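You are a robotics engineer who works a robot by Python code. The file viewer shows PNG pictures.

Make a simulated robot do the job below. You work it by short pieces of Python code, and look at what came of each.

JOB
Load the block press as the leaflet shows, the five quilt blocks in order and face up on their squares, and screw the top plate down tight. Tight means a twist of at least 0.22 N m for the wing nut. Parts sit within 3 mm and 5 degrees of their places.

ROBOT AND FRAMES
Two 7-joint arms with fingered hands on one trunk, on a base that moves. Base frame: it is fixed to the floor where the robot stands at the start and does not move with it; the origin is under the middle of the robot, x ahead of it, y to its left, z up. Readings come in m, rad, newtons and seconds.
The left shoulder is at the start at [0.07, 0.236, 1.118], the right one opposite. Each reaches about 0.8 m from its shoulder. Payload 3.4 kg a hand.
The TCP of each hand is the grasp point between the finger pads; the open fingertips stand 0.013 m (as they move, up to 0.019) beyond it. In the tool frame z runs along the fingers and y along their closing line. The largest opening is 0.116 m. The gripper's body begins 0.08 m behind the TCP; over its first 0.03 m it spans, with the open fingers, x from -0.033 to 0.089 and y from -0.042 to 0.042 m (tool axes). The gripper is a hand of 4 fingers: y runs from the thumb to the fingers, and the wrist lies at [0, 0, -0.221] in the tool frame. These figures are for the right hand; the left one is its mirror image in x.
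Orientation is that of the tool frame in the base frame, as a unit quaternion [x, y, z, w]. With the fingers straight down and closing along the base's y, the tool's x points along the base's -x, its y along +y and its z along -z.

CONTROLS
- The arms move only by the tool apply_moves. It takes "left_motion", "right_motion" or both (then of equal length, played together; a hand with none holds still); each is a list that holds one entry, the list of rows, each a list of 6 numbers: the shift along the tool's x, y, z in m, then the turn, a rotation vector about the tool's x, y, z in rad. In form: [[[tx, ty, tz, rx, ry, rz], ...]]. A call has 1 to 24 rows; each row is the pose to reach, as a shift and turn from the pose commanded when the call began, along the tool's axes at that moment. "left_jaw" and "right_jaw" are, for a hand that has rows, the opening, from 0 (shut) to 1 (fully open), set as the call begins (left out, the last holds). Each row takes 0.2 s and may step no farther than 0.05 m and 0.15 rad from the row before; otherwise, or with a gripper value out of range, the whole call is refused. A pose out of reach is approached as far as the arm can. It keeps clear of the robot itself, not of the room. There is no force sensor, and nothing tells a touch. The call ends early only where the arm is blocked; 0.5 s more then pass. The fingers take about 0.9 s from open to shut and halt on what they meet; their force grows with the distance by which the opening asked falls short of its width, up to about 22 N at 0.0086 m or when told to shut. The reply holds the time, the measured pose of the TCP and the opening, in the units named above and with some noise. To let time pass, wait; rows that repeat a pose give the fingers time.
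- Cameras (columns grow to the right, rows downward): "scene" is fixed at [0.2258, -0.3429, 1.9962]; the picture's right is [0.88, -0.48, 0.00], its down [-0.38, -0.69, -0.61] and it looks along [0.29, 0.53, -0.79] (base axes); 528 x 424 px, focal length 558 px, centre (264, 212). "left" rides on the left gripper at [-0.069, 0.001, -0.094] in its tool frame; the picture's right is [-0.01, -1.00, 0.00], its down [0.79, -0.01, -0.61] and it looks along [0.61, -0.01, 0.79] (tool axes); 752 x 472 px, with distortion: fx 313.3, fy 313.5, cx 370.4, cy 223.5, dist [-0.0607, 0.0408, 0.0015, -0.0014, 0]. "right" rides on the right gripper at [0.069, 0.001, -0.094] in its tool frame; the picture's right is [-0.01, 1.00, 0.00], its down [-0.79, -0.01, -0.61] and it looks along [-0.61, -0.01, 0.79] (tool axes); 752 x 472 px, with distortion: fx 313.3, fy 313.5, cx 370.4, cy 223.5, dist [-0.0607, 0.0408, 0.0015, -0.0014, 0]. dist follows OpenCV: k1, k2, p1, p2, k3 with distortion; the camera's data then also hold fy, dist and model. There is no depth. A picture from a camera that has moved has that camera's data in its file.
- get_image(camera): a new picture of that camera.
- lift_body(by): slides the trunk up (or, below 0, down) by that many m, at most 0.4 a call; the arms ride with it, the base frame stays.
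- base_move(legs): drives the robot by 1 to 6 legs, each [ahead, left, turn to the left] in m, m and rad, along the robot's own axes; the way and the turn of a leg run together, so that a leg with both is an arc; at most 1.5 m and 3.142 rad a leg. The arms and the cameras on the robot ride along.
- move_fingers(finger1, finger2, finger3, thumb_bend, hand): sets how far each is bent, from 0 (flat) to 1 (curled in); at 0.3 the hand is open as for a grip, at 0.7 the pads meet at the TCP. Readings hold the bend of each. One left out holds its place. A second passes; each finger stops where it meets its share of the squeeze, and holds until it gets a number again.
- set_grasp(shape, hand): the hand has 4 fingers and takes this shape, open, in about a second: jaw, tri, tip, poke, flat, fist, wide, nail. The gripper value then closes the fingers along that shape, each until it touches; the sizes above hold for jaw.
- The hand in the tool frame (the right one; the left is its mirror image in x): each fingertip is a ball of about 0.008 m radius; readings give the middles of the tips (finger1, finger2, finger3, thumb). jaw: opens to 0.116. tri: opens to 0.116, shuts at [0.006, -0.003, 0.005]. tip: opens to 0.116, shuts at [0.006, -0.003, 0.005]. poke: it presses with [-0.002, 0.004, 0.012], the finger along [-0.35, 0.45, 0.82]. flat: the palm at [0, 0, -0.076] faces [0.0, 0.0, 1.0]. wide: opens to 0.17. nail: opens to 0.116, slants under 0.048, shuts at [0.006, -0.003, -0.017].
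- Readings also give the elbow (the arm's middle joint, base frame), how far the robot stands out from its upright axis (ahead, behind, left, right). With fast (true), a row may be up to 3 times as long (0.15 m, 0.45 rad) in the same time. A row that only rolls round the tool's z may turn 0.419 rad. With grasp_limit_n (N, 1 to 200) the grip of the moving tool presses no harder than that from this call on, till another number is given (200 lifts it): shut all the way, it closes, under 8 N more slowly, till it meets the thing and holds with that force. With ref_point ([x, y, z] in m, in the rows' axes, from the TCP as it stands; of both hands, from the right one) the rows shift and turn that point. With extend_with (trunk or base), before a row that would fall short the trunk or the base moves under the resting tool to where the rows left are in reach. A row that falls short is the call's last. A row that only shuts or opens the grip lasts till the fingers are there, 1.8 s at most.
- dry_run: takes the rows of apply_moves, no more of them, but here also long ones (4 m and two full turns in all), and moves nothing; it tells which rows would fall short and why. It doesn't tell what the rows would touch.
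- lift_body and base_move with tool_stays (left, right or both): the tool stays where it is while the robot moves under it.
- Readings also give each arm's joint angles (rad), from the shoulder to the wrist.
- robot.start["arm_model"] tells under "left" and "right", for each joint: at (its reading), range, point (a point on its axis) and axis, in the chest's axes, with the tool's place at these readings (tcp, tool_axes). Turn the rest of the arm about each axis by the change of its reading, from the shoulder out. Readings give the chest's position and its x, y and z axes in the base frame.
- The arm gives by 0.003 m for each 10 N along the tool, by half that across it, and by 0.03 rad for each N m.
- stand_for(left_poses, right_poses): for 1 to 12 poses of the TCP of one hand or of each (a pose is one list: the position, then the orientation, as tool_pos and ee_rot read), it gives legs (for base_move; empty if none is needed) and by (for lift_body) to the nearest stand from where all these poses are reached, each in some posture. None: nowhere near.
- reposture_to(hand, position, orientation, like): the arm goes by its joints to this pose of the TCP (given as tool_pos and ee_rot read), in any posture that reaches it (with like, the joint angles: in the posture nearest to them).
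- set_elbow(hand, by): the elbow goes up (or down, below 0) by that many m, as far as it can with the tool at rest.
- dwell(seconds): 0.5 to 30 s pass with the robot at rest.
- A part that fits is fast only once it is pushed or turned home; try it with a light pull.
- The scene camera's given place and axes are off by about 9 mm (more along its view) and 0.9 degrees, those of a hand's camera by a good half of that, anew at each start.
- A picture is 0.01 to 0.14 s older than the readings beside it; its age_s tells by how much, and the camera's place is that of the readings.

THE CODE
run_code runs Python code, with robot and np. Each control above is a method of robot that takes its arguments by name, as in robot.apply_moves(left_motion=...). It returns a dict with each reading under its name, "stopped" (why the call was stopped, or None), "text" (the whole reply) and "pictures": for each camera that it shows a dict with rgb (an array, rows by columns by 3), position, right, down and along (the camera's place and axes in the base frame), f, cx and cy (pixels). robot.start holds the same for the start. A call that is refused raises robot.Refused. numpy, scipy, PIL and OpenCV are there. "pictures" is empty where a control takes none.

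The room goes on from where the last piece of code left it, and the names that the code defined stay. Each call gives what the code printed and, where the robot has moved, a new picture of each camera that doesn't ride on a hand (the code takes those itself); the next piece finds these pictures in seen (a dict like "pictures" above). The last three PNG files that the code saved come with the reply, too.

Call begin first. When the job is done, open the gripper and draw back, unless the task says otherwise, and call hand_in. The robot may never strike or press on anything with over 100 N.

Request:
begin()

```text
The code runs in /workdir/runs/start0.
clock: 0.0
left_tool_pos: [0.3257, 0.4106, 1.062]
left_ee_rot: [0.0, 1.0, 0.0, 0.0]
left_finger_gap: 0.1157
left_shape: jaw
left_bend: [0.3, 0.3, 0.3, 0.3]
left_fingertips: [[-0.0192, 0.0661, 0.0049], [0.019, 0.0659, 0.0051], [0.0193, -0.0661, 0.0053], [-0.0184, -0.0662, 0.0051]]
left_joint angles: [0.466, 2.22, -0.25, 2.051, 2.211, -1.55, 1.808]
left_elbow: [0.0234, 0.4595, 1.2723]
right_tool_pos: [0.4114, 0.0126, 1.0743]
right_ee_rot: [0.0, 1.0, 0.0, -0.001]
right_finger_gap: 0.1158
right_shape: jaw
right_bend: [0.3, 0.3, 0.3, 0.3]
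right_fingertips: [[0.0179, 0.0662, 0.005], [-0.0191, 0.066, 0.0048], [-0.0192, -0.065, 0.0052], [0.0186, -0.0661, 0.0057]]
right_joint angles: [1.822, 0.206, -1.299, 1.532, -1.325, 1.894, 2.971]
right_elbow: [0.3335, -0.2676, 1.1924]
trunk travel left (down, up): [-0.625, 0.315]
robot x, y, heading: [0.0009, 0.0013, 0.0]
stands out: [0.452, 0.263, 0.532, 0.329]
chest position: [0.0019, 0.0011, 1.1186]
chest axes: [[1.0, 0.0, -0.002], [0.0, 1.0, -0.0014], [0.002, 0.0014, 1.0]]
at 0 s; pictures: scene
```

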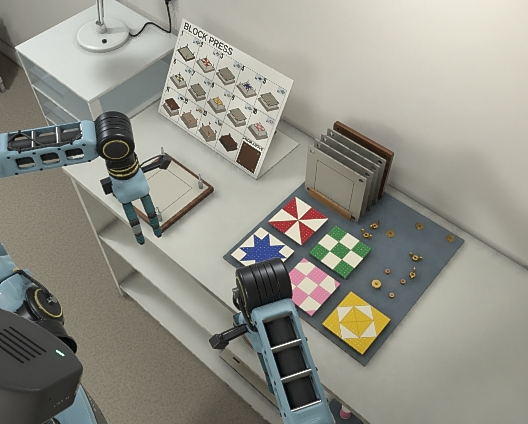

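```python
import numpy as np, cv2
from PIL import Image
print(robot.start.keys())
print(robot.start['arm_model'])
print([m for m in dir(robot) if not m.startswith('_')])
r=robot.get_image(camera='scene'); print(r.keys()); p=r['pictures']['scene']; print({k:v for k,v in p.items() if k!='rgb'})
Image.fromarray(p['rgb']).resize((1584,1272),Image.LANCZOS).save('scene.png')
for c in ['left','right']:
    r=robot.get_image(camera=c); p=r['pictures'][c]; print({k:v for k,v in p.items() if k!='rgb'})
    Image.fromarray(p['rgb']).resize((1504,944),Image.LANCZOS).save(c+'.png')
print(r['text'])
```

```text
dict_keys(['stopped', 'text', 'clock', 'left_tool_pos', 'left_ee_rot', 'left_finger_gap', 'left_shape', 'left_bend', 'left_fingertips', 'left_joint angles', 'left_elbow', 'right_tool_pos', 'right_ee_rot', 'right_finger_gap', 'right_shape', 'right_bend', 'right_fingertips', 'right_joint angles', 'right_elbow', 'trunk travel left (down, up)', 'robot x, y, heading', 'stands out', 'chest position', 'chest axes', 'pictures', 'arm_model'])
{'left': {'at': [0.4653, 2.22023, -0.24923, 2.05076, 2.21168, -1.54985, 1.80851], 'range': [[-1.15192, 2.96706], [-0.40143, 2.56563], [-2.56563, 2.56563], [0.03491, 2.51327], [-2.86234, 2.86234], [-2.00713, 2.00713], [-3.00197, 3.00197]], 'point': [[0.0677, 0.1676, 0.0005], [0.0677, 0.2345, 0.0006], [0.0454, 0.2998, 0.0449], [0.0206, 0.4564, 0.156], [0.1206, 0.4558, 0.1715], [0.3212, 0.4072, 0.1678], [0.3214, 0.4073, 0.1128]], 'axis': [[0.0, -1.0, -0.0014], [0.8928, -0.0006, 0.4505], [0.2724, -0.7957, -0.541], [0.1275, 0.5871, -0.7994], [-0.9717, 0.2354, 0.0179], [-0.2355, -0.9719, -0.0035], [-0.0037, -0.0027, 1.0]], 'slides': [False, False, False, False, False, False, False], 'tcp': [0.322, 0.4078, -0.0536], 'tool_axes': [[-1.0, 0.0001, -0.0037],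 [0.0001, 1.0, 0.0027], [0.0037, 0.0027, -1.0]]}, 'right': {'at': [1.8223, 0.20665, -1.29922, 1.53275, -1.32505, 1.89368, 2.97072], 'range': [[-1.15192, 2.96706], [-0.40143, 2.56563], [-2.56563, 2.56563], [0.03491, 2.51327], [-2.86234, 2.86234], [-2.00713, 2.00713], [-3.00197, 3.00197]], 'point': [[0.0677, -0.1708, 0.0], [0.0677, -0.2377, -0.0001], [0.1455, -0.2545, 0.02], [0.3304, -0.2669, 0.0758], [0.373, -0.1831, 0.1136], [0.406, 0.0097, 0.1796], [0.4062, 0.0098, 0.1246]], 'axis': [[0.0, -1.0, -0.0014], [0.2508, 0.0014, -0.968], [0.9474, -0.2056, 0.2451], [-0.2949, -0.2639, 0.9184], [0.16, 0.9339, 0.3197], [-0.9855, 0.1698, -0.0027], [0.0031, 0.002, -1.0]], 'slides': [False, False, False, False, False, False, False], 'tcp': [0.4067, 0.0101, -0.0419], 'tool_axes': [[-1.0, -0.0002, -0.0031], [-0.0002, 1.0, 0.002], [0.0031, 0.002, -1.0]]}}
['Refused', 'start']
dict_keys(['stopped', 'text', 'taken', 'pictures'])
{'position': array([ 0.2258, -0.3429,  1.9962]), 'right': array([ 0.8756, -0.4831,  0.    ]), 'down': array([-0.3829, -0.694 , -0.6097]), 'along': array([ 0.2945,  0.5338, -0.7927]), 'f': 557.7, 'cx': 264.0, 'cy': 212.0, 'age_s': 0.028}
{'position': array([0.3962, 0.4117, 1.1562]), 'right': array([ 8.1e-03, -1.0e+00,  2.0e-04]), 'down': array([-0.7954, -0.0064,  0.606 ]), 'along': array([-0.6059, -0.0051, -0.7955]), 'f': 313.3, 'cx': 370.4, 'cy': 223.5, 'fy': 313.5, 'dist': array([-0.0607,  0.0408,  0.0015, -0.0014,  0.    ]), 'model': 'radial', 'age_s': 0.045}
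{'position': array([0.3403, 0.0138, 1.1686]), 'right': array([ 0.0089,  1.    , -0.0021]), 'down': array([ 0.7946, -0.0058,  0.6071]), 'along': array([ 0.6071, -0.0072, -0.7947]), 'f': 313.3, 'cx': 370.4, 'cy': 223.5, 'fy': 313.5, 'dist': array([-0.0607,  0.0408,  0.0015, -0.0014,  0.    ]), 'model': 'radial', 'age_s': 0.015}
taken
at 0 s; pictures: scene.png, left.png, right.png
```

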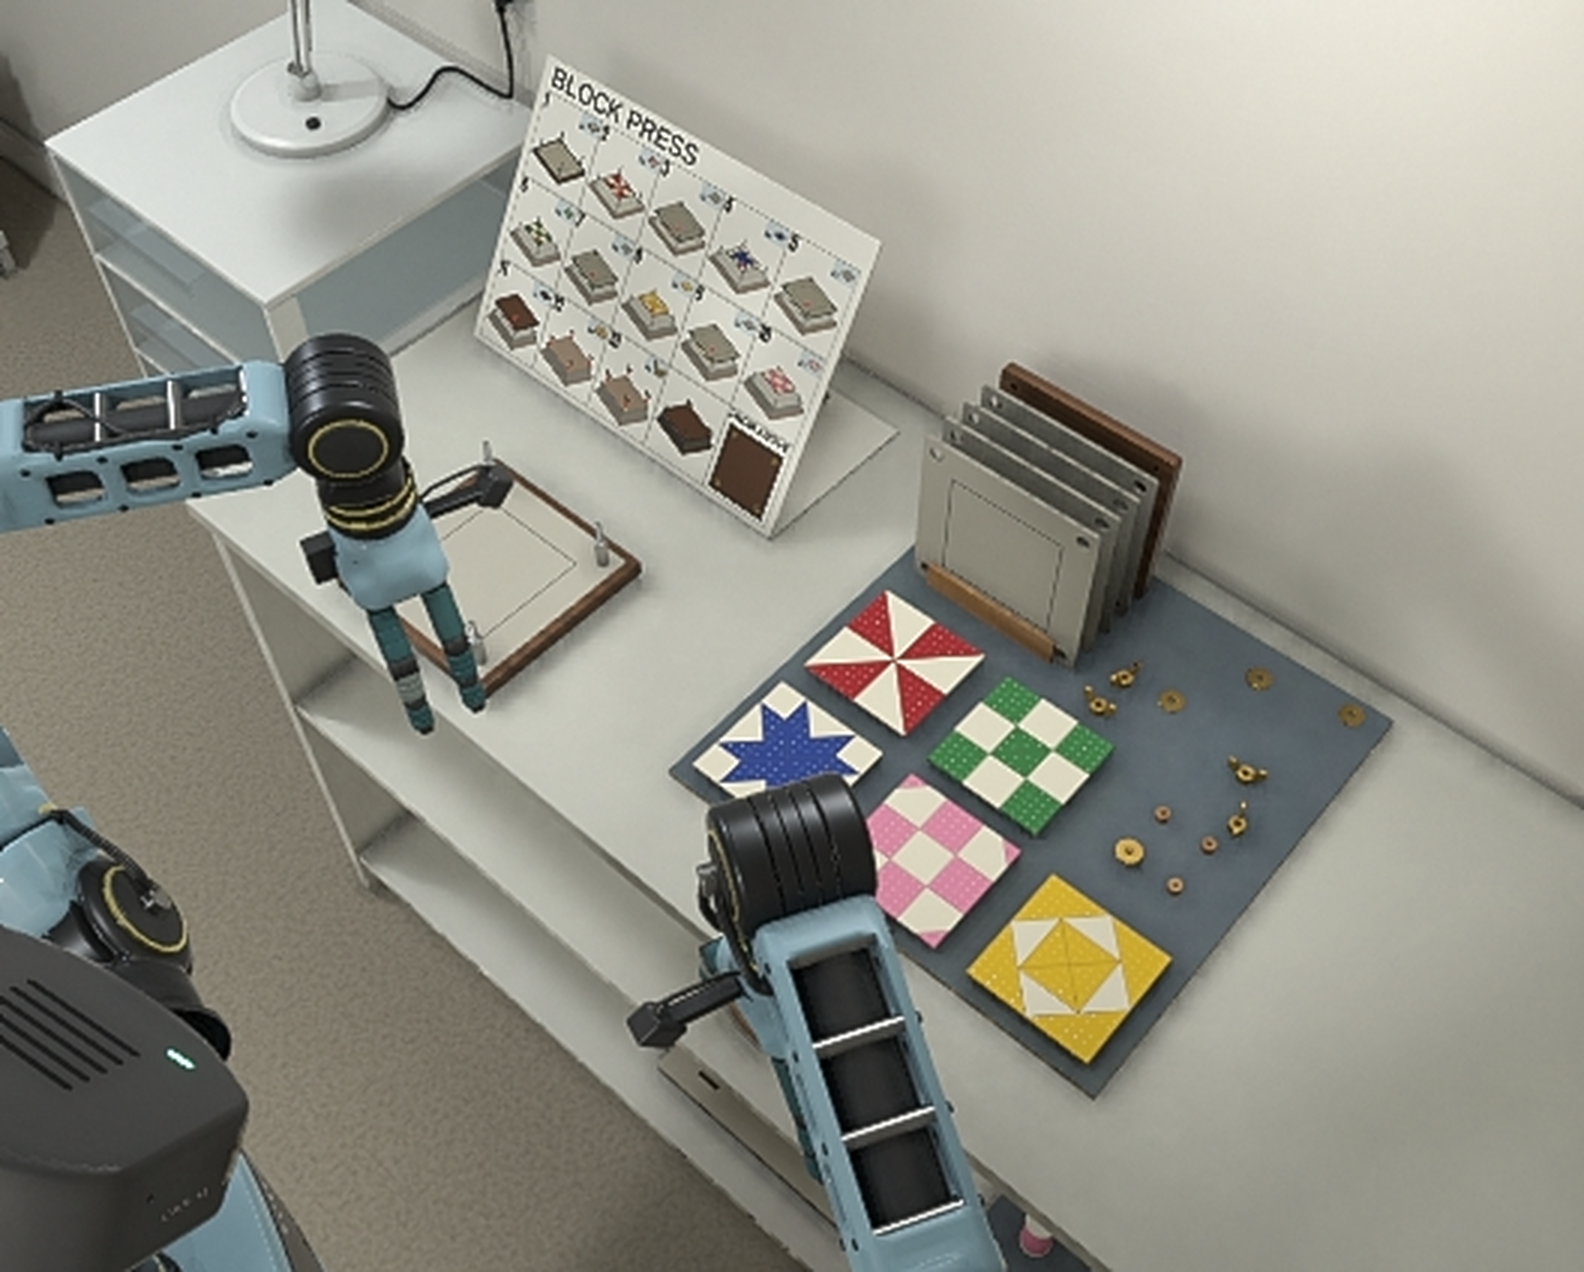

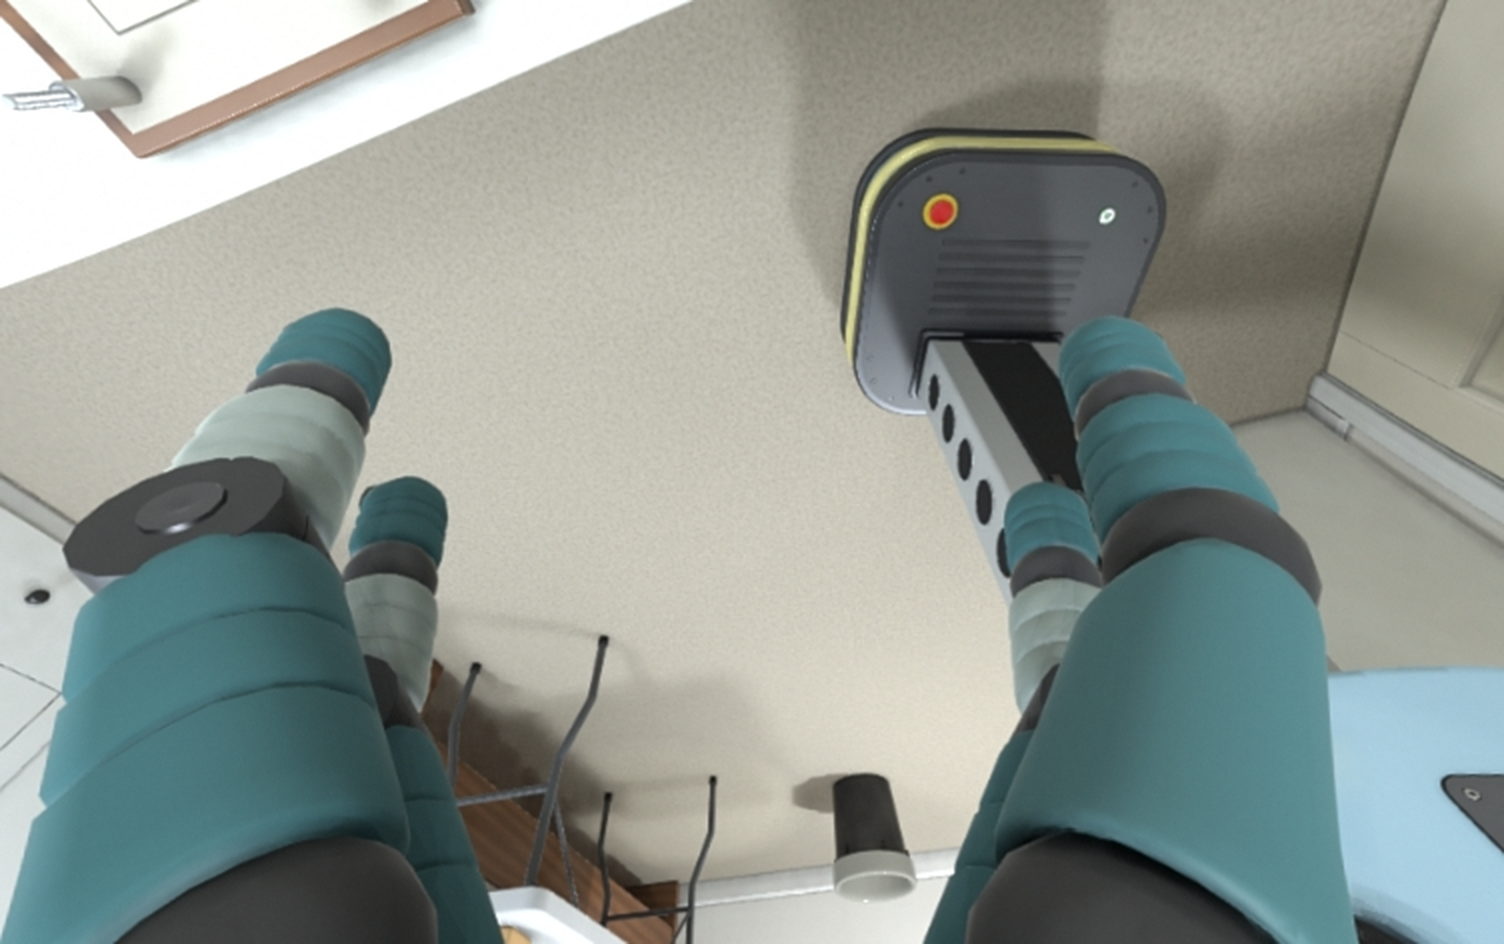

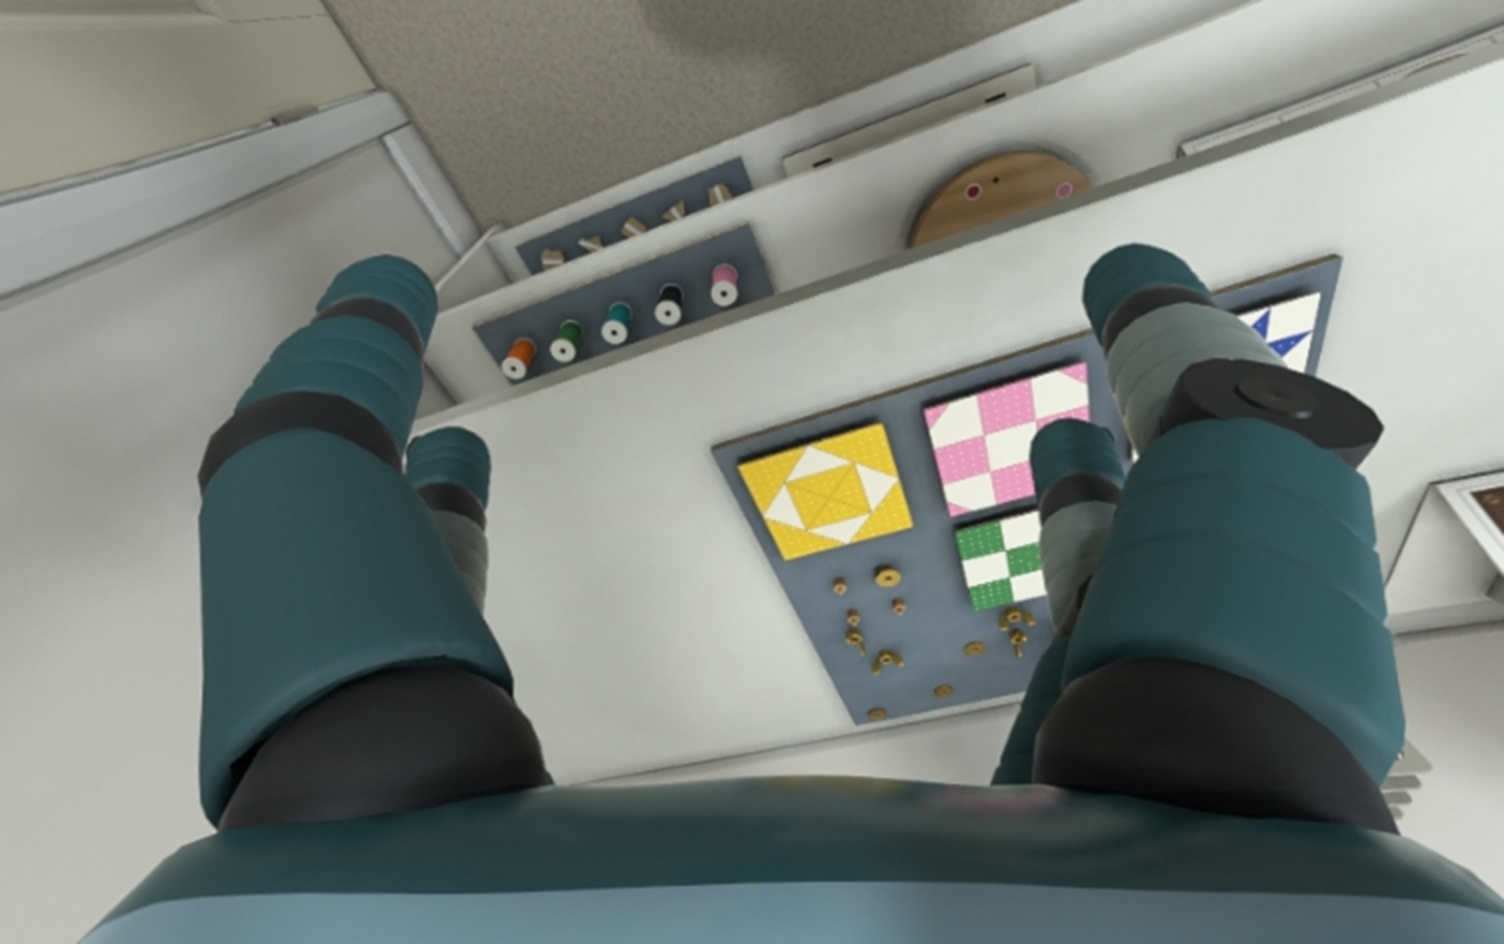

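```python
from scipy.spatial.transform import Rotation as Rot
import time, pickle
np.set_printoptions(precision=4,suppress=True)
def ray(p,u,v):
    if 'dist' in p:
        K=np.array([[p['f'],0,p['cx']],[0,p['fy'],p['cy']],[0,0,1]])
        x,y=cv2.undistortPoints(np.array([[[u,v]]],float),K,np.array(p['dist'],float))[0,0]
    else:
        x=(u-p['cx'])/p['f']; y=(v-p['cy'])/p['f']
    d=x*np.array(p['right'])+y*np.array(p['down'])+np.array(p['along'])
    return np.array(p['position']),d/np.linalg.norm(d)
def tri(obs):
    A=np.zeros((3,3));b=np.zeros(3);rs=[]
    for p,u,v in obs:
        o,d=ray(p,u,v);M=np.eye(3)-np.outer(d,d);A+=M;b+=M@o;rs.append((o,M))
    X=np.linalg.solve(A,b)
    return X,[float(np.round(np.linalg.norm(M@(X-o)),4)) for o,M in rs]
def onz(p,u,v,z):
    o,d=ray(p,u,v);return o+d*(z-o[2])/d[2]
def proj(p,X):
    X=np.atleast_2d(X)-np.array(p['position'])
    x=X@np.array(p['right']);y=X@np.array(p['down']);z=X@np.array(p['along'])
    x=x/z;y=y/z
    if 'dist' in p:
        k1,k2,p1,p2,k3=p['dist'];r2=x*x+y*y;s=1+k1*r2+k2*r2*r2
        x,y=x*s+2*p1*x*y+p2*(r2+2*x*x),y*s+p1*(r2+2*y*y)+2*p2*x*y
        return np.c_[p['f']*x+p['cx'],p['fy']*y+p['cy']]
    return np.c_[p['f']*x+p['cx'],p['f']*y+p['cy']]
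def pic(c): return robot.get_image(camera=c)['pictures'][c]
S0=pic('scene');R0=pic('right');L0=pic('left')
for a,b in [((712,448),(1095,1098)),((1340,256),(669,771)),((856,724),(1393,722)),((739,464),(1088,1062)),((888,576),(1129,851))]:
    print(tri([(R0,a[0]/2,a[1]/2),(S0,b[0]/3,b[1]/3)]))
print(tri([(L0,142/2,156/2),(S0,487/3,693/3)]))
```

```text
(array([ 0.679 , -0.012 ,  0.7322]), [0.005, 0.005])
(array([0.5072, 0.419 , 0.7538]), [0.0134, 0.0134])
(array([1.1247, 0.1548, 0.7407]), [0.0029, 0.0029])
(array([0.6876, 0.0118, 0.7437]), [0.0048, 0.0048])
(array([0.8336, 0.1584, 0.7411]), [0.0008, 0.0008])
(array([0.3792, 0.3639, 1.1276]), [0.0578, 0.0578])
at 0 s; pictures: none, as the robot has not moved
```

```python
for n,(u,v),z in [('press fr',(487,693),.745),('press br',(640,567),.745),('press bl',(500,462),.745),('leaf bl',(475,335),.735),('leaf br',(770,537),.735),('leaf foot br',(898,432),.735),
 ('table fl',(188,505),.735),('table front',(1000,1165),.735),('table back',(1584,800),.735),('table back2',(850,360),.735),('rack fl',(918,568),.74),('rack fr',(1075,665),.74),
 ('red',(895,662),.745),('blue',(788,757),.745),('green',(1021,757),.745),('pink',(925,860),.745),('yellow',(1069,968),.745),
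 ('y1',(1055,875),.745),('y2',(1171,958),.745),('y3',(1088,1062),.745),('y4',(967,971),.745),
 ('m1',(1095,1098),.74),('m2',(669,771),.74),('m3',(1393,722),.74)]:
    print(n,onz(S0,u/3,v/3,z))
print(onz(L0,142/2,156/2,.745),onz(L0,470/2,10/2,.745))
```

```text
press fr [0.4132 0.5772 0.745 ]
press br [0.6019 0.6455 0.745 ]
press bl [0.5372 0.8414 0.745 ]
leaf bl [0.5905 1.0423 0.735 ]
leaf br [0.7353 0.6259 0.735 ]
leaf foot br [0.9222 0.6891 0.735 ]
table fl [0.24   0.9481 0.735 ]
table front [ 0.5871 -0.0174  0.735 ]
table back [1.2192 0.0079 0.735 ]
table back2 [0.9329 0.8079 0.735 ]
rack fl [0.8409 0.5169 0.74  ]
rack fr [0.9076 0.3453 0.74  ]
red [0.7599 0.4265 0.745 ]
blue [0.6216 0.3819 0.745 ]
green [0.8039 0.2813 0.745 ]
pink [0.6735 0.2331 0.745 ]
yellow [0.7236 0.09   0.745 ]
y1 [0.7626 0.1673 0.745 ]
y2 [0.8021 0.0569 0.745 ]
y3 [0.6903 0.0156 0.745 ]
y4 [0.649 0.128 0.745]
m1 [ 0.6798 -0.01    0.74  ]
m2 [0.5231 0.423  0.74  ]
m3 [1.1242 0.1519 0.74  ]
[0.3058 0.7787 0.745 ] [0.3825 0.5593 0.745 ]
at 0 s; pictures: none, as the robot has not moved
```

```python
for uv in [(845,340),(860,180),(920,132),(1090,135),(1165,200),(1130,320),(880,405)]:
    print(uv,onz(L0,uv[0]/2,uv[1]/2,0.15),onz(L0,uv[0]/2,uv[1]/2,0.25))
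ST={'r':robot.start}
def upd(r):
    if 'left_tool_pos' in r: ST['r']=r
    if r.get('stopped'): print('STOPPED:',r['stopped'])
    return r
def pose(h):
    r=ST['r'];return np.array(r[h+'_tool_pos']),Rot.from_quat(r[h+'_ee_rot']).as_matrix()
def rd(t=0.5): return upd(robot.dwell(seconds=t))
r=rd(); print(r['text'])
```

```text
(845, 340) [-0.1275  0.2203  0.15  ] [-0.0755  0.2393  0.25  ]
(860, 180) [0.148  0.2257 0.15  ] [0.1727 0.2442 0.25  ]
(920, 132) [0.2179 0.1445 0.15  ] [0.2356 0.171  0.25  ]
(1090, 135) [ 0.2189 -0.111   0.15  ] [ 0.2365 -0.0591  0.25  ]
(1165, 200) [ 0.1275 -0.2631  0.15  ] [ 0.1542 -0.196   0.25  ]
(1130, 320) [-0.0796 -0.2864  0.15  ] [-0.0323 -0.217   0.25  ]
(880, 405) [-0.2662  0.1376  0.15  ] [-0.2004  0.1649  0.25  ]
clock: 0.5
left_tool_pos: [0.3252, 0.4103, 1.0623]
left_ee_rot: [0.0, 1.0, -0.001, -0.001]
left_finger_gap: 0.1157
left_shape: jaw
left_bend: [0.3, 0.3, 0.3, 0.3]
left_fingertips: [[-0.0192, 0.0661, 0.0049], [0.019, 0.0659, 0.0051], [0.0193, -0.0661, 0.0053], [-0.0184, -0.0662, 0.0051]]
left_joint angles: [0.466, 2.22, -0.25, 2.051, 2.213, -1.552, 1.808]
left_elbow: [0.0234, 0.4595, 1.2723]
right_tool_pos: [0.4111, 0.0118, 1.0742]
right_ee_rot: [0.0, 1.0, -0.001, -0.001]
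right_finger_gap: 0.1158
right_shape: jaw
right_bend: [0.3, 0.3, 0.3, 0.3]
right_fingertips: [[0.0179, 0.0662, 0.005], [-0.0191, 0.066, 0.0048], [-0.0192, -0.065, 0.0052], [0.0186, -0.0661, 0.0057]]
right_joint angles: [1.822, 0.208, -1.3, 1.532, -1.325, 1.894, 2.971]
right_elbow: [0.3335, -0.2676, 1.1924]
trunk travel left (down, up): [-0.625, 0.315]
robot x, y, heading: [0.0009, 0.0013, 0.0]
stands out: [0.453, 0.263, 0.531, 0.329]
chest position: [0.0018, 0.001, 1.1186]
chest axes: [[1.0, 0.0, -0.002], [0.0, 1.0, -0.0013], [0.002, 0.0013, 1.0]]
at 1 s; pictures: scene
```

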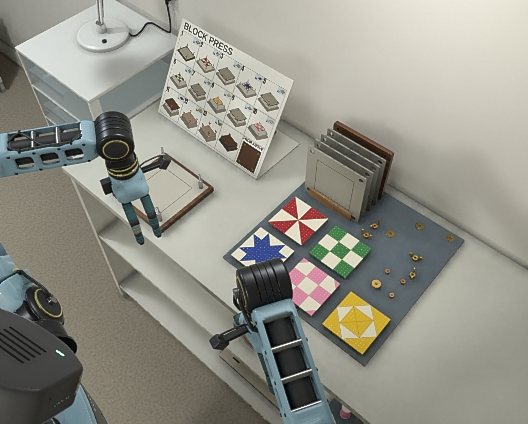

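```python
TH=np.radians(20.0)
U=np.array([np.cos(TH),np.sin(TH),0]);V=np.array([-np.sin(TH),np.cos(TH),0]);Z=np.array([0,0,1.])
TM=np.c_[U,V,Z]
def W(u,v,z): return TM@np.array([u,v,z])
def T(X): return np.asarray(X)@TM
def base():
    x,y,h=ST['r']['robot x, y, heading'];t=T([x,y,0]);return np.array([t[0],t[1],np.degrees(h-TH)])
def drive(u,v,hd=0,**k):
    x,y,h=ST['r']['robot x, y, heading'];g=W(u,v,0);d=g[:2]-[x,y];dh=TH+np.radians(hd)-h
    legs=[]
    if abs(dh)>0.01: legs.append([0,0,dh]);h=h+dh
    legs.append([float(d[0]*np.cos(h)+d[1]*np.sin(h)),float(-d[0]*np.sin(h)+d[1]*np.cos(h)),0])
    r=upd(robot.base_move(legs=legs,**k));print('base',base());return r
r=drive(0.2,0.35)
print(r['text'])
```

```text
base [ 0.1989  0.3565 -0.1757]
clock: 4.8
left_tool_pos: [0.2362, 0.8978, 1.0615]
left_ee_rot: [-0.172, 0.985, 0.0, -0.001]
left_finger_gap: 0.1157
left_shape: jaw
left_bend: [0.3, 0.3, 0.3, 0.3]
left_fingertips: [[-0.0192, 0.0661, 0.0049], [0.019, 0.0659, 0.0051], [0.0193, -0.0661, 0.0053], [-0.0184, -0.0662, 0.0051]]
left_joint angles: [0.466, 2.22, -0.25, 2.051, 2.211, -1.55, 1.808]
left_elbow: [-0.068, 0.8418, 1.2744]
right_tool_pos: [0.4508, 0.5529, 1.0743]
right_ee_rot: [-0.171, 0.985, -0.001, -0.001]
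right_finger_gap: 0.1158
right_shape: jaw
right_bend: [0.3, 0.3, 0.3, 0.3]
right_fingertips: [[0.0179, 0.0662, 0.005], [-0.0191, 0.066, 0.0048], [-0.0192, -0.065, 0.0052], [0.0186, -0.0661, 0.0057]]
right_joint angles: [1.822, 0.206, -1.299, 1.532, -1.325, 1.895, 2.971]
right_elbow: [0.4735, 0.2634, 1.1935]
trunk travel left (down, up): [-0.625, 0.315]
robot x, y, heading: [0.065, 0.403, 0.346]
stands out: [0.452, 0.263, 0.531, 0.329]
chest position: [0.0702, 0.4033, 1.118]
chest axes: [[0.941, 0.3384, -0.0018], [-0.3384, 0.941, -0.0009], [0.0014, 0.0015, 1.0]]
at 5 s; pictures: scene
```

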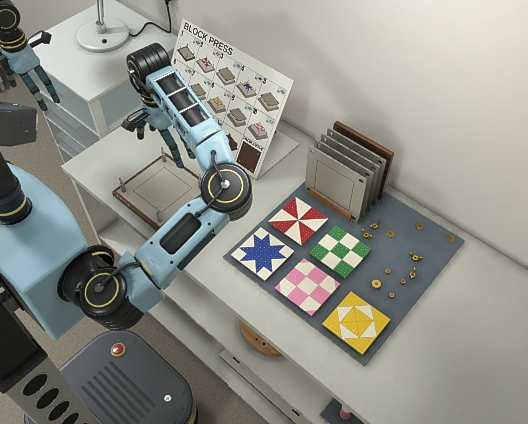

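```python
def tpose(h):
    p,R=pose(h);return T(p),TM.T@R
def pic(c):
    p=dict(robot.get_image(camera=c)['pictures'][c])
    for k in ['position','right','down','along']: p[k]=T(np.array(p[k]))
    if c!='scene': p['tool']=tpose(c)
    p['cam']=c
    return p
RD=np.diag([-1.,1,-1])
def rx(a): return Rot.from_euler('x',a,degrees=True).as_matrix()
def ry(a): return Rot.from_euler('y',a,degrees=True).as_matrix()
def rz(a): return Rot.from_euler('z',a,degrees=True).as_matrix()
def ori(yaw=0,pitch=0,spin=0):
    # pitch>0: fingers lean ahead (along the yawed u); spin about the fingers (same sense as yaw)
    return rz(yaw)@ry(-pitch)@rz(spin)@RD
CMD={}
def sync(h=None):
    for k in ([h] if h else ['left','right']): CMD[k]=tpose(k)
def interp(p0,R0,p1,R1,st,ast):
    rv=Rot.from_matrix(R0.T@R1).as_rotvec()
    n=max(1,int(np.ceil(np.linalg.norm(p1-p0)/st-1e-6)),int(np.ceil(np.linalg.norm(rv)/ast-1e-6)))
    return [(p0+(p1-p0)*i/n,R0@Rot.from_rotvec(rv*i/n).as_matrix()) for i in range(1,n+1)]
def torows(p0,R0,poses):
    return [[*map(float,R0.T@(p-p0)),*map(float,Rot.from_matrix(R0.T@R).as_rotvec())] for p,R in poses]
def play(h,poses,jaw=None,**k):
    for i in range(0,len(poses),24):
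        ch=poses[i:i+24];p0,R0=CMD[h]
        a={h+'_motion':[torows(p0,R0,ch)]}
        if jaw is not None: a[h+'_jaw']=float(jaw)
        r=upd(robot.apply_moves(**a,**k))
        CMD[h]=ch[-1]
        p,R=tpose(h);e=np.linalg.norm(p-CMD[h][0]);ea=np.linalg.norm(Rot.from_matrix(R.T@CMD[h][1]).as_rotvec())
        if r.get('stopped') or e>0.012 or ea>0.08:
            print('!! off',e,ea,r['text'].split('clock')[0]); sync(h); raise RuntimeError('move fell short')
    return r
def go(h,p=None,R=None,st=0.04,ast=0.13,jaw=None,via=[],**k):
    p0,R0=CMD[h];ps=[]
    for q,Q in list(via)+[(p,R)]:
        q=p0 if q is None else np.array(q,float);Q=R0 if Q is None else Q
        ps+=interp(p0,R0,q,Q,st,ast);p0,R0=q,Q
    return play(h,ps,jaw,**k)
def rel(h,d,**k): return go(h,CMD[h][0]+np.array(d),None,**k)
def dry(h,wps):
    p0,R0=CMD[h]
    r=robot.dry_run(**{h+'_motion':[torows(p0,R0,[(np.array(p,float),R) for p,R in wps])]});return r['text']
def info(h):
    p,R=tpose(h);r=ST['r']
    print(h,'pos',p,'err',(p-CMD[h][0])*1000,'roterr',np.degrees(Rot.from_matrix(R@CMD[h][1].T).as_rotvec()).round(2),'gap',r[h+'_finger_gap'],'q',r[h+'_joint angles'],'elb',T(r[h+'_elbow']).round(3),'chest',round(r['chest position'][2],3))
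def show(p,name,box=None,s=2,flip=False,marks=None):
    im=p['rgb'];x0,y0=0,0
    if box is not None:
        x0,y0,x1,y1=[int(round(b)) for b in box];x0=max(x0,0);y0=max(y0,0);im=im[y0:y1,x0:x1]
    im=cv2.resize(im,None,fx=s,fy=s,interpolation=cv2.INTER_CUBIC)
    if marks is not None:
        for u,v in marks: cv2.drawMarker(im,(int(round((u-x0+.5)*s-.5)),int(round((v-y0+.5)*s-.5))),(255,0,255),cv2.MARKER_CROSS,10,1)
    if flip: im=im[::-1,::-1]
    Image.fromarray(np.ascontiguousarray(im)).save(name+'.png')
sync()
info('right');info('left')
print(dry('right',[((0.80,0.50,0.99),ori(0,25))]))
```

```text
right pos [0.6127 0.3654 1.0743] err [0. 0. 0.] roterr [0. 0. 0.] gap 0.1158 q [1.822, 0.206, -1.299, 1.532, -1.325, 1.895, 2.971] elb [0.535 0.086 1.194] chest 1.118
left pos [0.529  0.7629 1.0615] err [0. 0. 0.] roterr [0. 0. 0.] gap 0.1157 q [0.466, 2.22, -0.25, 2.051, 2.211, -1.55, 1.808] elb [0.224 0.814 1.274] chest 1.118
right hand would fall short: row 1 (row 1: joint 2 at its end (1 is at the shoulder); short by 0.019 m and 0.035 rad; no clear posture reaches the last pose from here; it does with the base 0.1 m ahead and 0.0 to the left; it does with the tool turned by [0.227, -0.122, 0.07] rad about the base axes; with extend_with the robot looks for a place from which the rows are in reach)
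right fingertips at the last pose, as now bent (base frame): [[0.543, 0.8, 0.979], [0.575, 0.812, 0.995], [0.62, 0.688, 0.995], [0.588, 0.676, 0.979]]
at 5 s; pictures: scene
```

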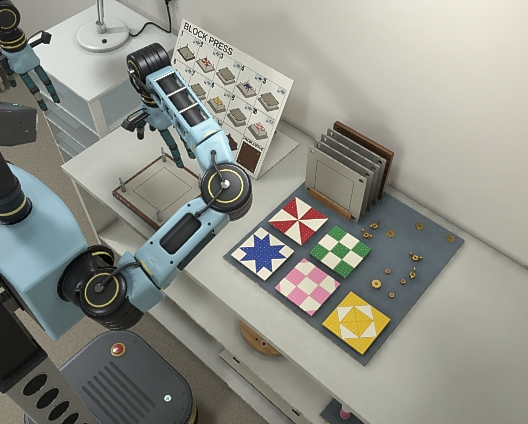

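```python
from scipy.optimize import least_squares
AM={h:{k:np.array(v,float) for k,v in robot.start['arm_model'][h].items()} for h in ['left','right']}
def _rot(a,t):
    K=np.array([[0,-a[2],a[1]],[a[2],0,-a[0]],[-a[1],a[0],0]]);return np.eye(3)+np.sin(t)*K+(1-np.cos(t))*K@K
for h in AM: AM[h]['axis']/=np.linalg.norm(AM[h]['axis'],axis=1)[:,None]
def fkc(h,q,full=False):
    m=AM[h];R=np.eye(3);t=np.zeros(3);pts=[];axs=[]
    for i in range(7):
        pts.append(R@m['point'][i]+t);axs.append(R@m['axis'][i])
        Ri=_rot(m['axis'][i],q[i]-m['at'][i]);t=t+R@(m['point'][i]-Ri@m['point'][i]);R=R@Ri
    p=R@m['tcp']+t;Rt=R@m['tool_axes'].T
    return (p,Rt,np.array(pts),np.array(axs)) if full else (p,Rt)
def chest(b=None):
    if b is None:
        r=ST['r'];return T(r['chest position']),TM.T@np.array(r['chest axes']).T
    return np.array([b[0],b[1],b[3]]),rz(b[2])
def ik(h,p,R,q0=None,b=None,it=80,mg=0.03):
    c,C=chest(b);pc=C.T@(np.array(p)-c);Rc=C.T@R
    q=np.array(ST['r'][h+'_joint angles'] if q0 is None else q0,float);lo=AM[h]['range'][:,0]+mg;hi=AM[h]['range'][:,1]-mg
    q=np.clip(q,lo,hi)
    for _ in range(it):
        pp,RR,pts,axs=fkc(h,q,True)
        e=np.r_[pc-pp,0.2*Rot.from_matrix(Rc@RR.T).as_rotvec()]
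        if np.linalg.norm(e)<2e-4: break
        J=np.r_[np.cross(axs,pp-pts).T,0.2*axs.T]
        act=np.ones(7)
        for _2 in range(3):
            Ja=J*act;dq=Ja.T@np.linalg.solve(Ja@Ja.T+1e-4*np.eye(6),e)
            bad=((q<=lo+1e-6)&(dq<0))|((q>=hi-1e-6)&(dq>0))
            if not bad.any(): break
            act[bad]=0
        dq*=min(1,0.4/(np.abs(dq).max()+1e-9));q=np.clip(q+dq,lo,hi)
    return q,np.linalg.norm(e)
def iks(h,p,R,b=None,n=25,seed=0):
    rg=np.random.default_rng(seed);out=[];m=AM[h]['range'];c,C=chest(b)
    for i in range(n):
        q,e=ik(h,p,R,rg.uniform(m[:,0],m[:,1]),b)
        if e<1e-3: out.append((float(np.min(np.minimum(q-m[:,0],m[:,1]-q))),q,c+C@fkc(h,q,True)[2][3]))
    out.sort(key=lambda x:-x[0]);return out
for h in AM:
    c,C=chest();p,R=fkc(h,ST['r'][h+'_joint angles']);print(c+C@p,tpose(h)[0])
for o in iks('left',(0.80,0.55,0.99),ori(0,25,180))[:8]: print(o)
print(dry('left',[((0.6,0.66,1.06),ori(0,0,90)),((0.7,0.6,1.03),ori(0,10,179)),((0.80,0.55,0.99),ori(0,25,180))]))
print(dry('left',[((0.6,0.66,1.06),ori(0,0,-90)),((0.7,0.6,1.03),ori(0,10,-179)),((0.80,0.55,0.99),ori(0,25,180))]))
```

```text
[0.5273 0.7616 1.0634] [0.529  0.7629 1.0615]
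[0.6105 0.3634 1.0753] [0.6127 0.3654 1.0743]
(0.22701267963345972, array([ 1.1752,  0.5856, -0.7919,  1.6113,  0.8991, -1.7801, -0.8875]), array([0.5016, 0.7224, 1.0448]))
(0.15037682706275746, array([ 1.0881,  0.5003, -0.6484,  1.6113, -2.3692,  1.8568,  2.1832]), array([0.5035, 0.7043, 1.0234]))
(0.11265076353876213, array([ 1.048 ,  0.4496, -0.5758,  1.6111,  0.6993, -1.8945, -1.0026]), array([0.5043, 0.6931, 1.0129]))
(0.08415542600124226, array([-0.9562,  2.4815,  0.9593,  1.6104,  1.7088, -1.0698, -0.6959]), array([0.4708, 0.7376, 1.2378]))
(0.03252472319861788, array([ 2.4059,  0.4731, -2.5331,  1.6111, -1.1284,  0.8399,  2.3622]), array([0.4587, 0.6983, 1.2886]))
(0.029999999999999805, array([-0.872 ,  2.5356,  0.8338,  1.6109, -1.3406,  0.9922,  2.4293]), array([0.4667, 0.7268, 1.256 ]))
(0.029999999999999805, array([-0.8714,  2.5356,  0.8329,  1.6108,  1.8017, -0.9914, -0.7126]), array([0.4666, 0.7268, 1.2561]))
(0.029999999999999805, array([-0.8721,  2.5356,  0.834 ,  1.6108, -1.3406,  0.9923,  2.4293]), array([0.4667, 0.7268, 1.256 ]))
left hand would fall short: row 1, 2, 3 (row 1: joint 2, 7 at its end (1 is at the shoulder); short by 0.03 m and 0.367 rad; another posture of the arm reaches the last pose; with extend_with the robot looks for a place from which the rows are in reach)
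left fingertips at the last pose, as now bent (base frame): [[0.571, 0.723, 0.979], [0.604, 0.734, 0.995], [0.559, 0.859, 0.995], [0.526, 0.847, 0.979]]
every row is in reach
left fingertips at the last pose, as now bent (base frame): [[0.571, 0.723, 0.979], [0.604, 0.734, 0.995], [0.559, 0.859, 0.995], [0.526, 0.847, 0.979]]
at 5 s; pictures: scene
```

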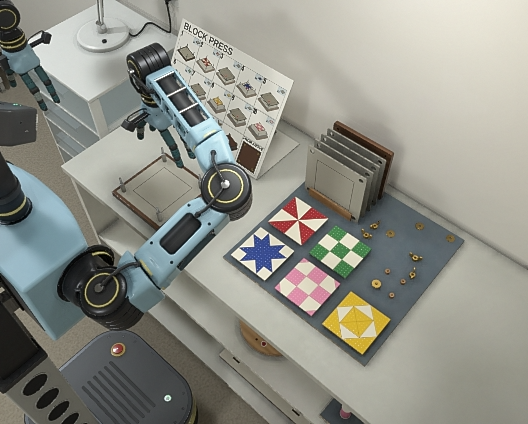

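```python
go('right',(0.58,0.12,1.07),ori(0));info('right')
go('left',(0.78,0.56,0.98),ori(0,25,180),via=[((0.6,0.66,1.06),ori(0,0,-90)),((0.7,0.6,1.03),ori(0,10,-179))]);info('left')
P=pic('left');show(P,'a',flip=True)
```

```text
right pos [0.5786 0.1201 1.0702] err [-1.4448  0.0632  0.2   ] roterr [ 0.25  0.07 -0.3 ] gap 0.1158 q [2.128, 1.086, -1.614, 2.039, -1.126, 1.845, 2.58] elb [ 0.399 -0.109  1.195] chest 1.118
left pos [0.78   0.5592 0.9808] err [-0.0201 -0.8478  0.8   ] roterr [-0.18 -0.08 -0.09] gap 0.1157 q [-0.838, 2.461, 0.813, 1.735, 1.738, -0.983, -0.653] elb [0.454 0.746 1.255] chest 1.12
at 14 s; pictures: scene, a.png
```

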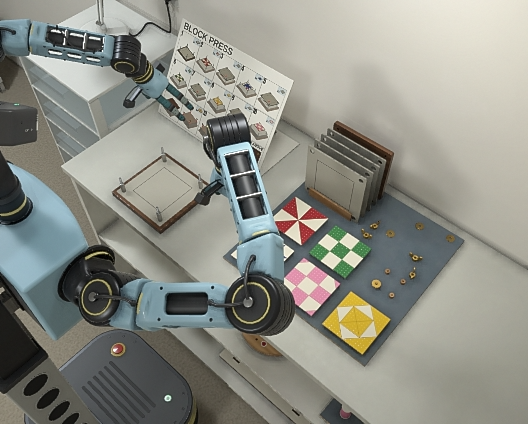

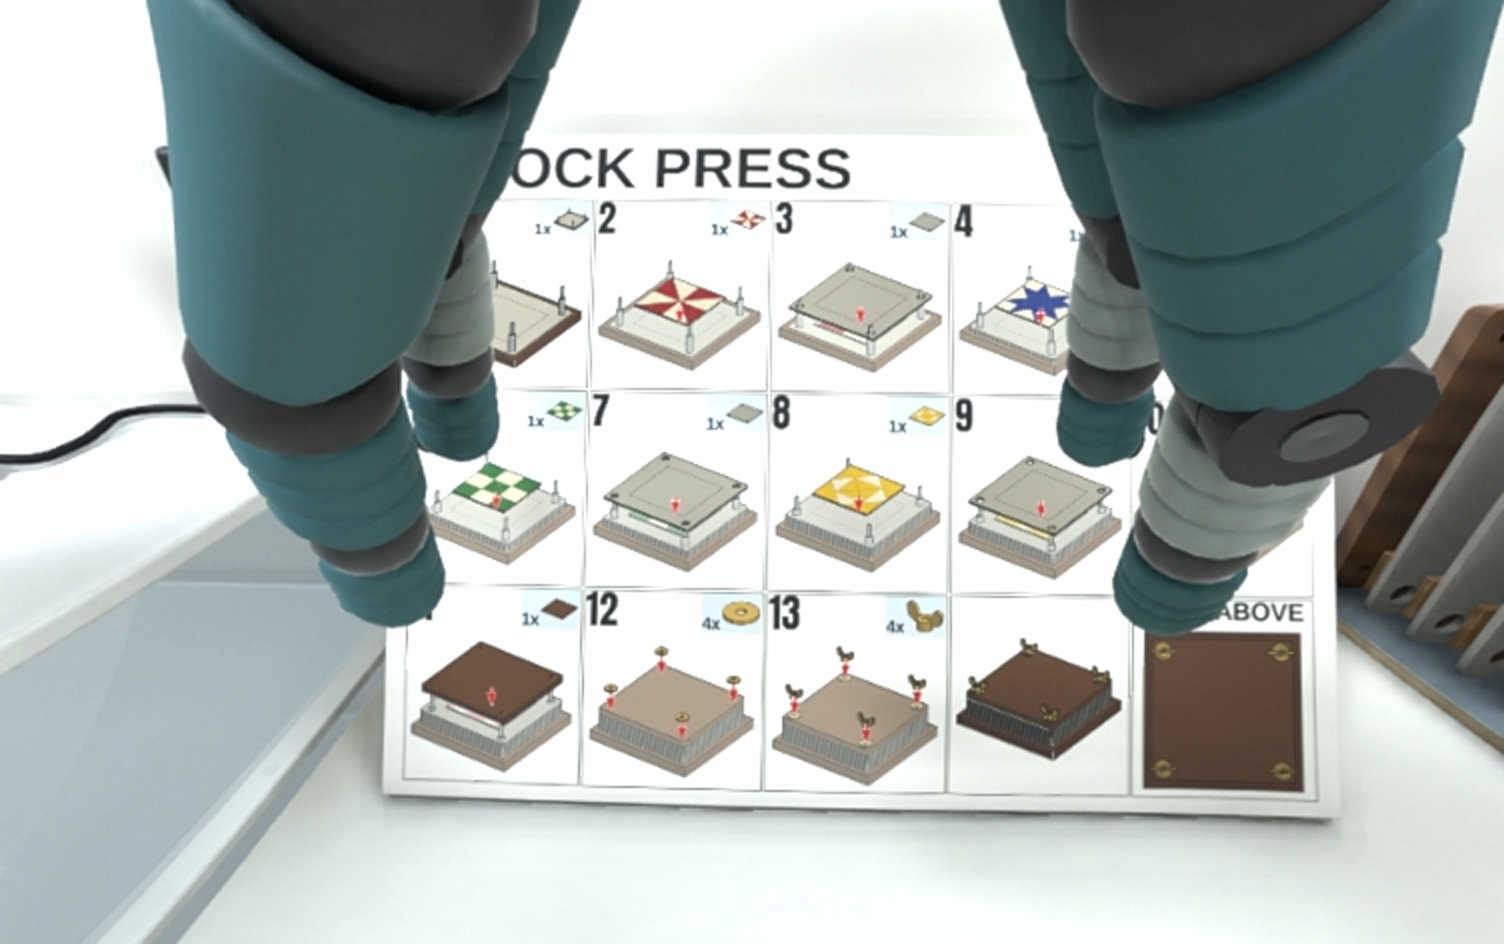

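```python
LF=[P]
go('left',(0.83,0.45,0.96),ori(0,25,180));P=pic('left');LF.append(P);show(P,'a',box=(180,40,570,400),s=3.5,flip=True)
go('left',(0.83,0.66,0.96),ori(0,25,180));P=pic('left');LF.append(P);show(P,'b',box=(180,40,570,400),s=3.5,flip=True)
go('left',(0.85,0.57,0.88),ori(0,25,180));P=pic('left');LF.append(P);show(P,'c',box=(180,40,570,400),s=3.5,flip=True)
info('left')
```

```text
!! off 0.05584656873709721 0.0037978995458096444 
Traceback (most recent call last):
  File "code9", line 3, in <module>
    go('left',(0.83,0.45,0.96),ori(0,25,180));P=pic('left');LF.append(P);show(P,'a',box=(180,40,570,400),s=3.5,flip=True)
    ~~^^^^^^^^^^^^^^^^^^^^^^^^^^^^^^^^^^^^^^^
  File "code6", line 42, in go
    return play(h,ps,jaw,**k)
  File "code6", line 35, in play
    print('!! off',e,ea,r['text'].split('clock')[0]); sync(h); raise RuntimeError('move fell short')
                                                               ^^^^^^^^^^^^^^^^^^^^^^^^^^^^^^^^^^^^^
RuntimeError: move fell short
at 16 s; pictures: scene
```

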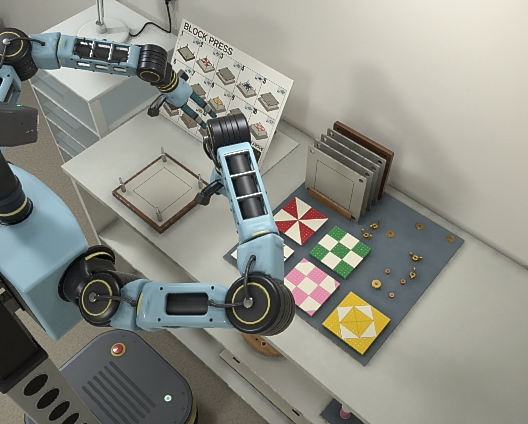

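```python
print(ST['r']['text']);info('left')
print(dry('left',[((0.83,0.45,0.96),ori(0,25,180))]))
```

```text
clock: 15.5
left_tool_pos: [0.5874, 0.746, 0.9692]
left_ee_rot: [0.961, 0.17, 0.214, -0.036]
left_finger_gap: 0.1157
left_shape: jaw
left_bend: [0.3, 0.3, 0.3, 0.3]
left_fingertips: [[-0.0192, 0.0661, 0.0049], [0.019, 0.0659, 0.0051], [0.0193, -0.0661, 0.0053], [-0.0184, -0.0662, 0.0051]]
left_joint angles: [-1.145, 2.559, 1.161, 1.566, 1.562, -1.152, -0.579]
left_elbow: [0.2225, 0.8451, 1.2074]
left hand out of reach, approached as far as the arm can: row 3 (row 3: joint 1, 2 at its end (1 is at the shoulder); short by 0.026 m and 0.0 rad)
right_tool_pos: [0.5028, 0.3091, 1.0707]
right_ee_rot: [-0.172, 0.985, -0.001, -0.001]
right_finger_gap: 0.1158
right_shape: jaw
right_bend: [0.3, 0.3, 0.3, 0.3]
right_fingertips: [[0.0179, 0.0662, 0.005], [-0.0191, 0.066, 0.0048], [-0.0192, -0.065, 0.0052], [0.0186, -0.0661, 0.0057]]
right_joint angles: [2.133, 1.089, -1.613, 2.044, -1.122, 1.85, 2.583]
right_elbow: [0.4134, 0.0312, 1.1955]
left joints allow a turn about the tool's z of: [2.269, -3.491]
trunk travel left (down, up): [-0.625, 0.315]
robot x, y, heading: [0.065, 0.403, 0.346]
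stands out: [0.635, 0.263, 0.439, 0.53]
chest position: [0.0709, 0.4024, 1.1179]
chest axes: [[0.941, 0.3385, -0.0023], [-0.3385, 0.941, 0.0003], [0.0023, 0.0005, 1.0]]
left pos [0.8071 0.5001 0.9692] err [0. 0. 0.] roterr [0. 0. 0.] gap 0.1157 q [-1.145, 2.559, 1.161, 1.566, 1.562, -1.152, -0.579] elb [0.498 0.718 1.207] chest 1.118
left hand would fall short: row 1 (row 1: joint 1, 2 at its end (1 is at the shoulder); short by 0.055 m and 0.0 rad; another posture of the arm reaches the last pose; with extend_with the robot looks for a place from which the rows are in reach)
left fingertips at the last pose, as now bent (base frame): [[0.633, 0.639, 0.951], [0.665, 0.651, 0.967], [0.62, 0.775, 0.967], [0.588, 0.764, 0.951]]
at 16 s; pictures: scene
```

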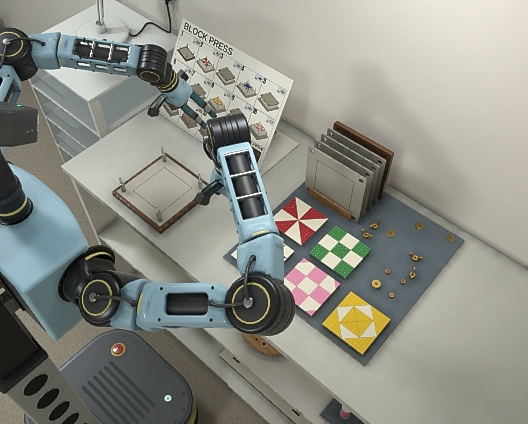

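```python
_play=play
def play(h,poses,jaw=None,check=True,**k):
    for i in range(0,len(poses),24):
        ch=poses[i:i+24]
        if check and 'extend_with' not in k:
            t=dry(h,ch)
            if 'every row is in reach' not in t: print(t); raise RuntimeError('dry run refuses')
        r=_play(h,ch,jaw,**k)
    return r
def repo(h,p,R,like=None):
    a=dict(hand=h,position=list(map(float,W(*p))),orientation=list(map(float,Rot.from_matrix(TM@R).as_quat())))
    if like is not None:a['like']=list(map(float,like))
    r=upd(robot.reposture_to(**a));CMD[h]=(np.array(p,float),R);info(h);return r
go('left',(0.62,0.6,1.08),ori(0,10,180));info('left')
for o in iks('left',(0.62,0.6,1.08),ori(0,10,180),n=40)[:12]: print(o)
```

```text
left pos [0.6186 0.6033 1.0838] err [-1.4466  3.3274  3.8   ] roterr [-0.05 -0.24 -0.11] gap 0.1157 q [-0.696, 2.047, 1.201, 2.025, 1.953, -1.669, -0.679] elb [0.376 0.823 1.225] chest 1.117
(0.4485281193958146, array([-0.5022,  2.1142,  0.9486,  2.0126, -1.1145,  1.5586,  2.4167]), array([0.3658, 0.8101, 1.2509]))
(0.43422267176174967, array([-0.5303,  2.1042,  0.9821,  2.0123,  2.0152, -1.5729, -0.7182]), array([0.3679, 0.8115, 1.2472]))
(0.3789030587116171, array([-0.6467,  2.0712,  1.1191,  2.0126, -1.1703,  1.6282,  2.4486]), array([0.3762, 0.8157, 1.2328]))
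(0.3042741795754025, array([-0.2477,  2.2614,  0.6281,  2.0127, -0.9652,  1.3951,  2.3205]), array([0.3418, 0.7882, 1.2933]))
(0.3042010333996783, array([-0.8236,  2.041 ,  1.3229,  2.0126, -1.2267,  1.7029,  2.4778]), array([0.3873, 0.8193, 1.2135]))
(0.19109090552198582, array([ 2.776 ,  0.9647, -2.3606,  2.0128,  2.0946, -1.4798, -0.7672]), array([0.3541, 0.8013, 1.2714]))
(0.047202867582802455, array([-0.063 ,  2.5184,  0.3436,  2.0127, -0.7186,  1.1971,  2.1378]), array([0.3145, 0.74  , 1.343 ]))
(0.038614164952849084, array([ 1.6743,  1.0635, -1.0831,  2.0129,  1.7296, -1.9685, -0.5935]), array([0.4264, 0.8146, 1.147 ]))
(0.03360422615972647, array([-1.1183,  2.0304,  1.6579,  2.0125, -1.309 ,  1.8182,  2.5144]), array([0.4045, 0.8205, 1.1841]))
(0.03224647344494813, array([ 1.6619,  1.0603, -1.0685,  2.0133, -1.416 ,  1.9749,  2.5495]), array([0.4272, 0.8142, 1.1456]))
(0.030033029409853862, array([-1.1219,  2.0305,  1.6619,  2.0122,  1.8315, -1.8195, -0.6271]), array([0.4047, 0.8205, 1.1837]))
(0.029999999999999805, array([-0.0555,  2.5356,  0.3293,  2.0125,  2.4403, -1.1861, -1.0178]), array([0.3131, 0.7364, 1.3457]))
at 17 s; pictures: scene
```

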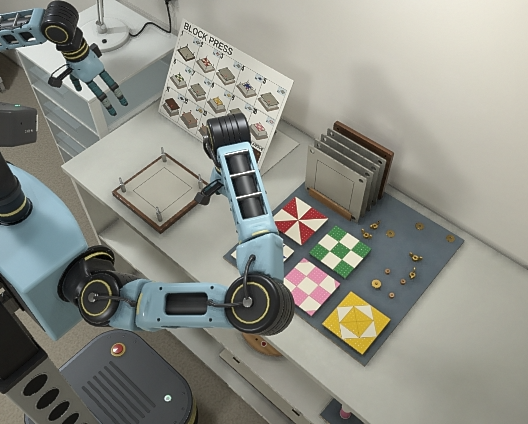

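```python
repo('left',(0.62,0.6,1.08),ori(0,10,180),like=[2.2,1.0,-1.7,2.01,1.9,-1.75,-0.68]);sync('left')
go('left',(0.82,0.45,0.96),ori(0,30,180));P=pic('left');LF.append(P);show(P,'a',box=(180,40,570,400),s=3.5,flip=True)
go('left',(0.82,0.66,0.96),ori(0,30,180));P=pic('left');LF.append(P);show(P,'b',box=(180,40,570,400),s=3.5,flip=True)
go('left',(0.85,0.57,0.89),ori(0,30,180));P=pic('left');LF.append(P);show(P,'c',box=(180,40,570,400),s=3.5,flip=True)
info('left')
```

```text
left pos [0.6197 0.5996 1.08  ] err [-0.2516 -0.4065  0.    ] roterr [-0.39 -0.07  0.08] gap 0.1157 q [2.285, 1.107, -1.775, 2.021, 1.908, -1.716, -0.646] elb [0.39  0.821 1.209] chest 1.116
left pos [0.8484 0.5686 0.8887] err [-1.5577 -1.3932 -1.3   ] roterr [ 0.44  0.27 -0.1 ] gap 0.1157 q [1.782, 0.689, -1.995, 1.477, 1.339, -0.946, -0.656] elb [0.498 0.743 1.157] chest 1.12
at 26 s; pictures: scene, a.png, b.png, c.png
```

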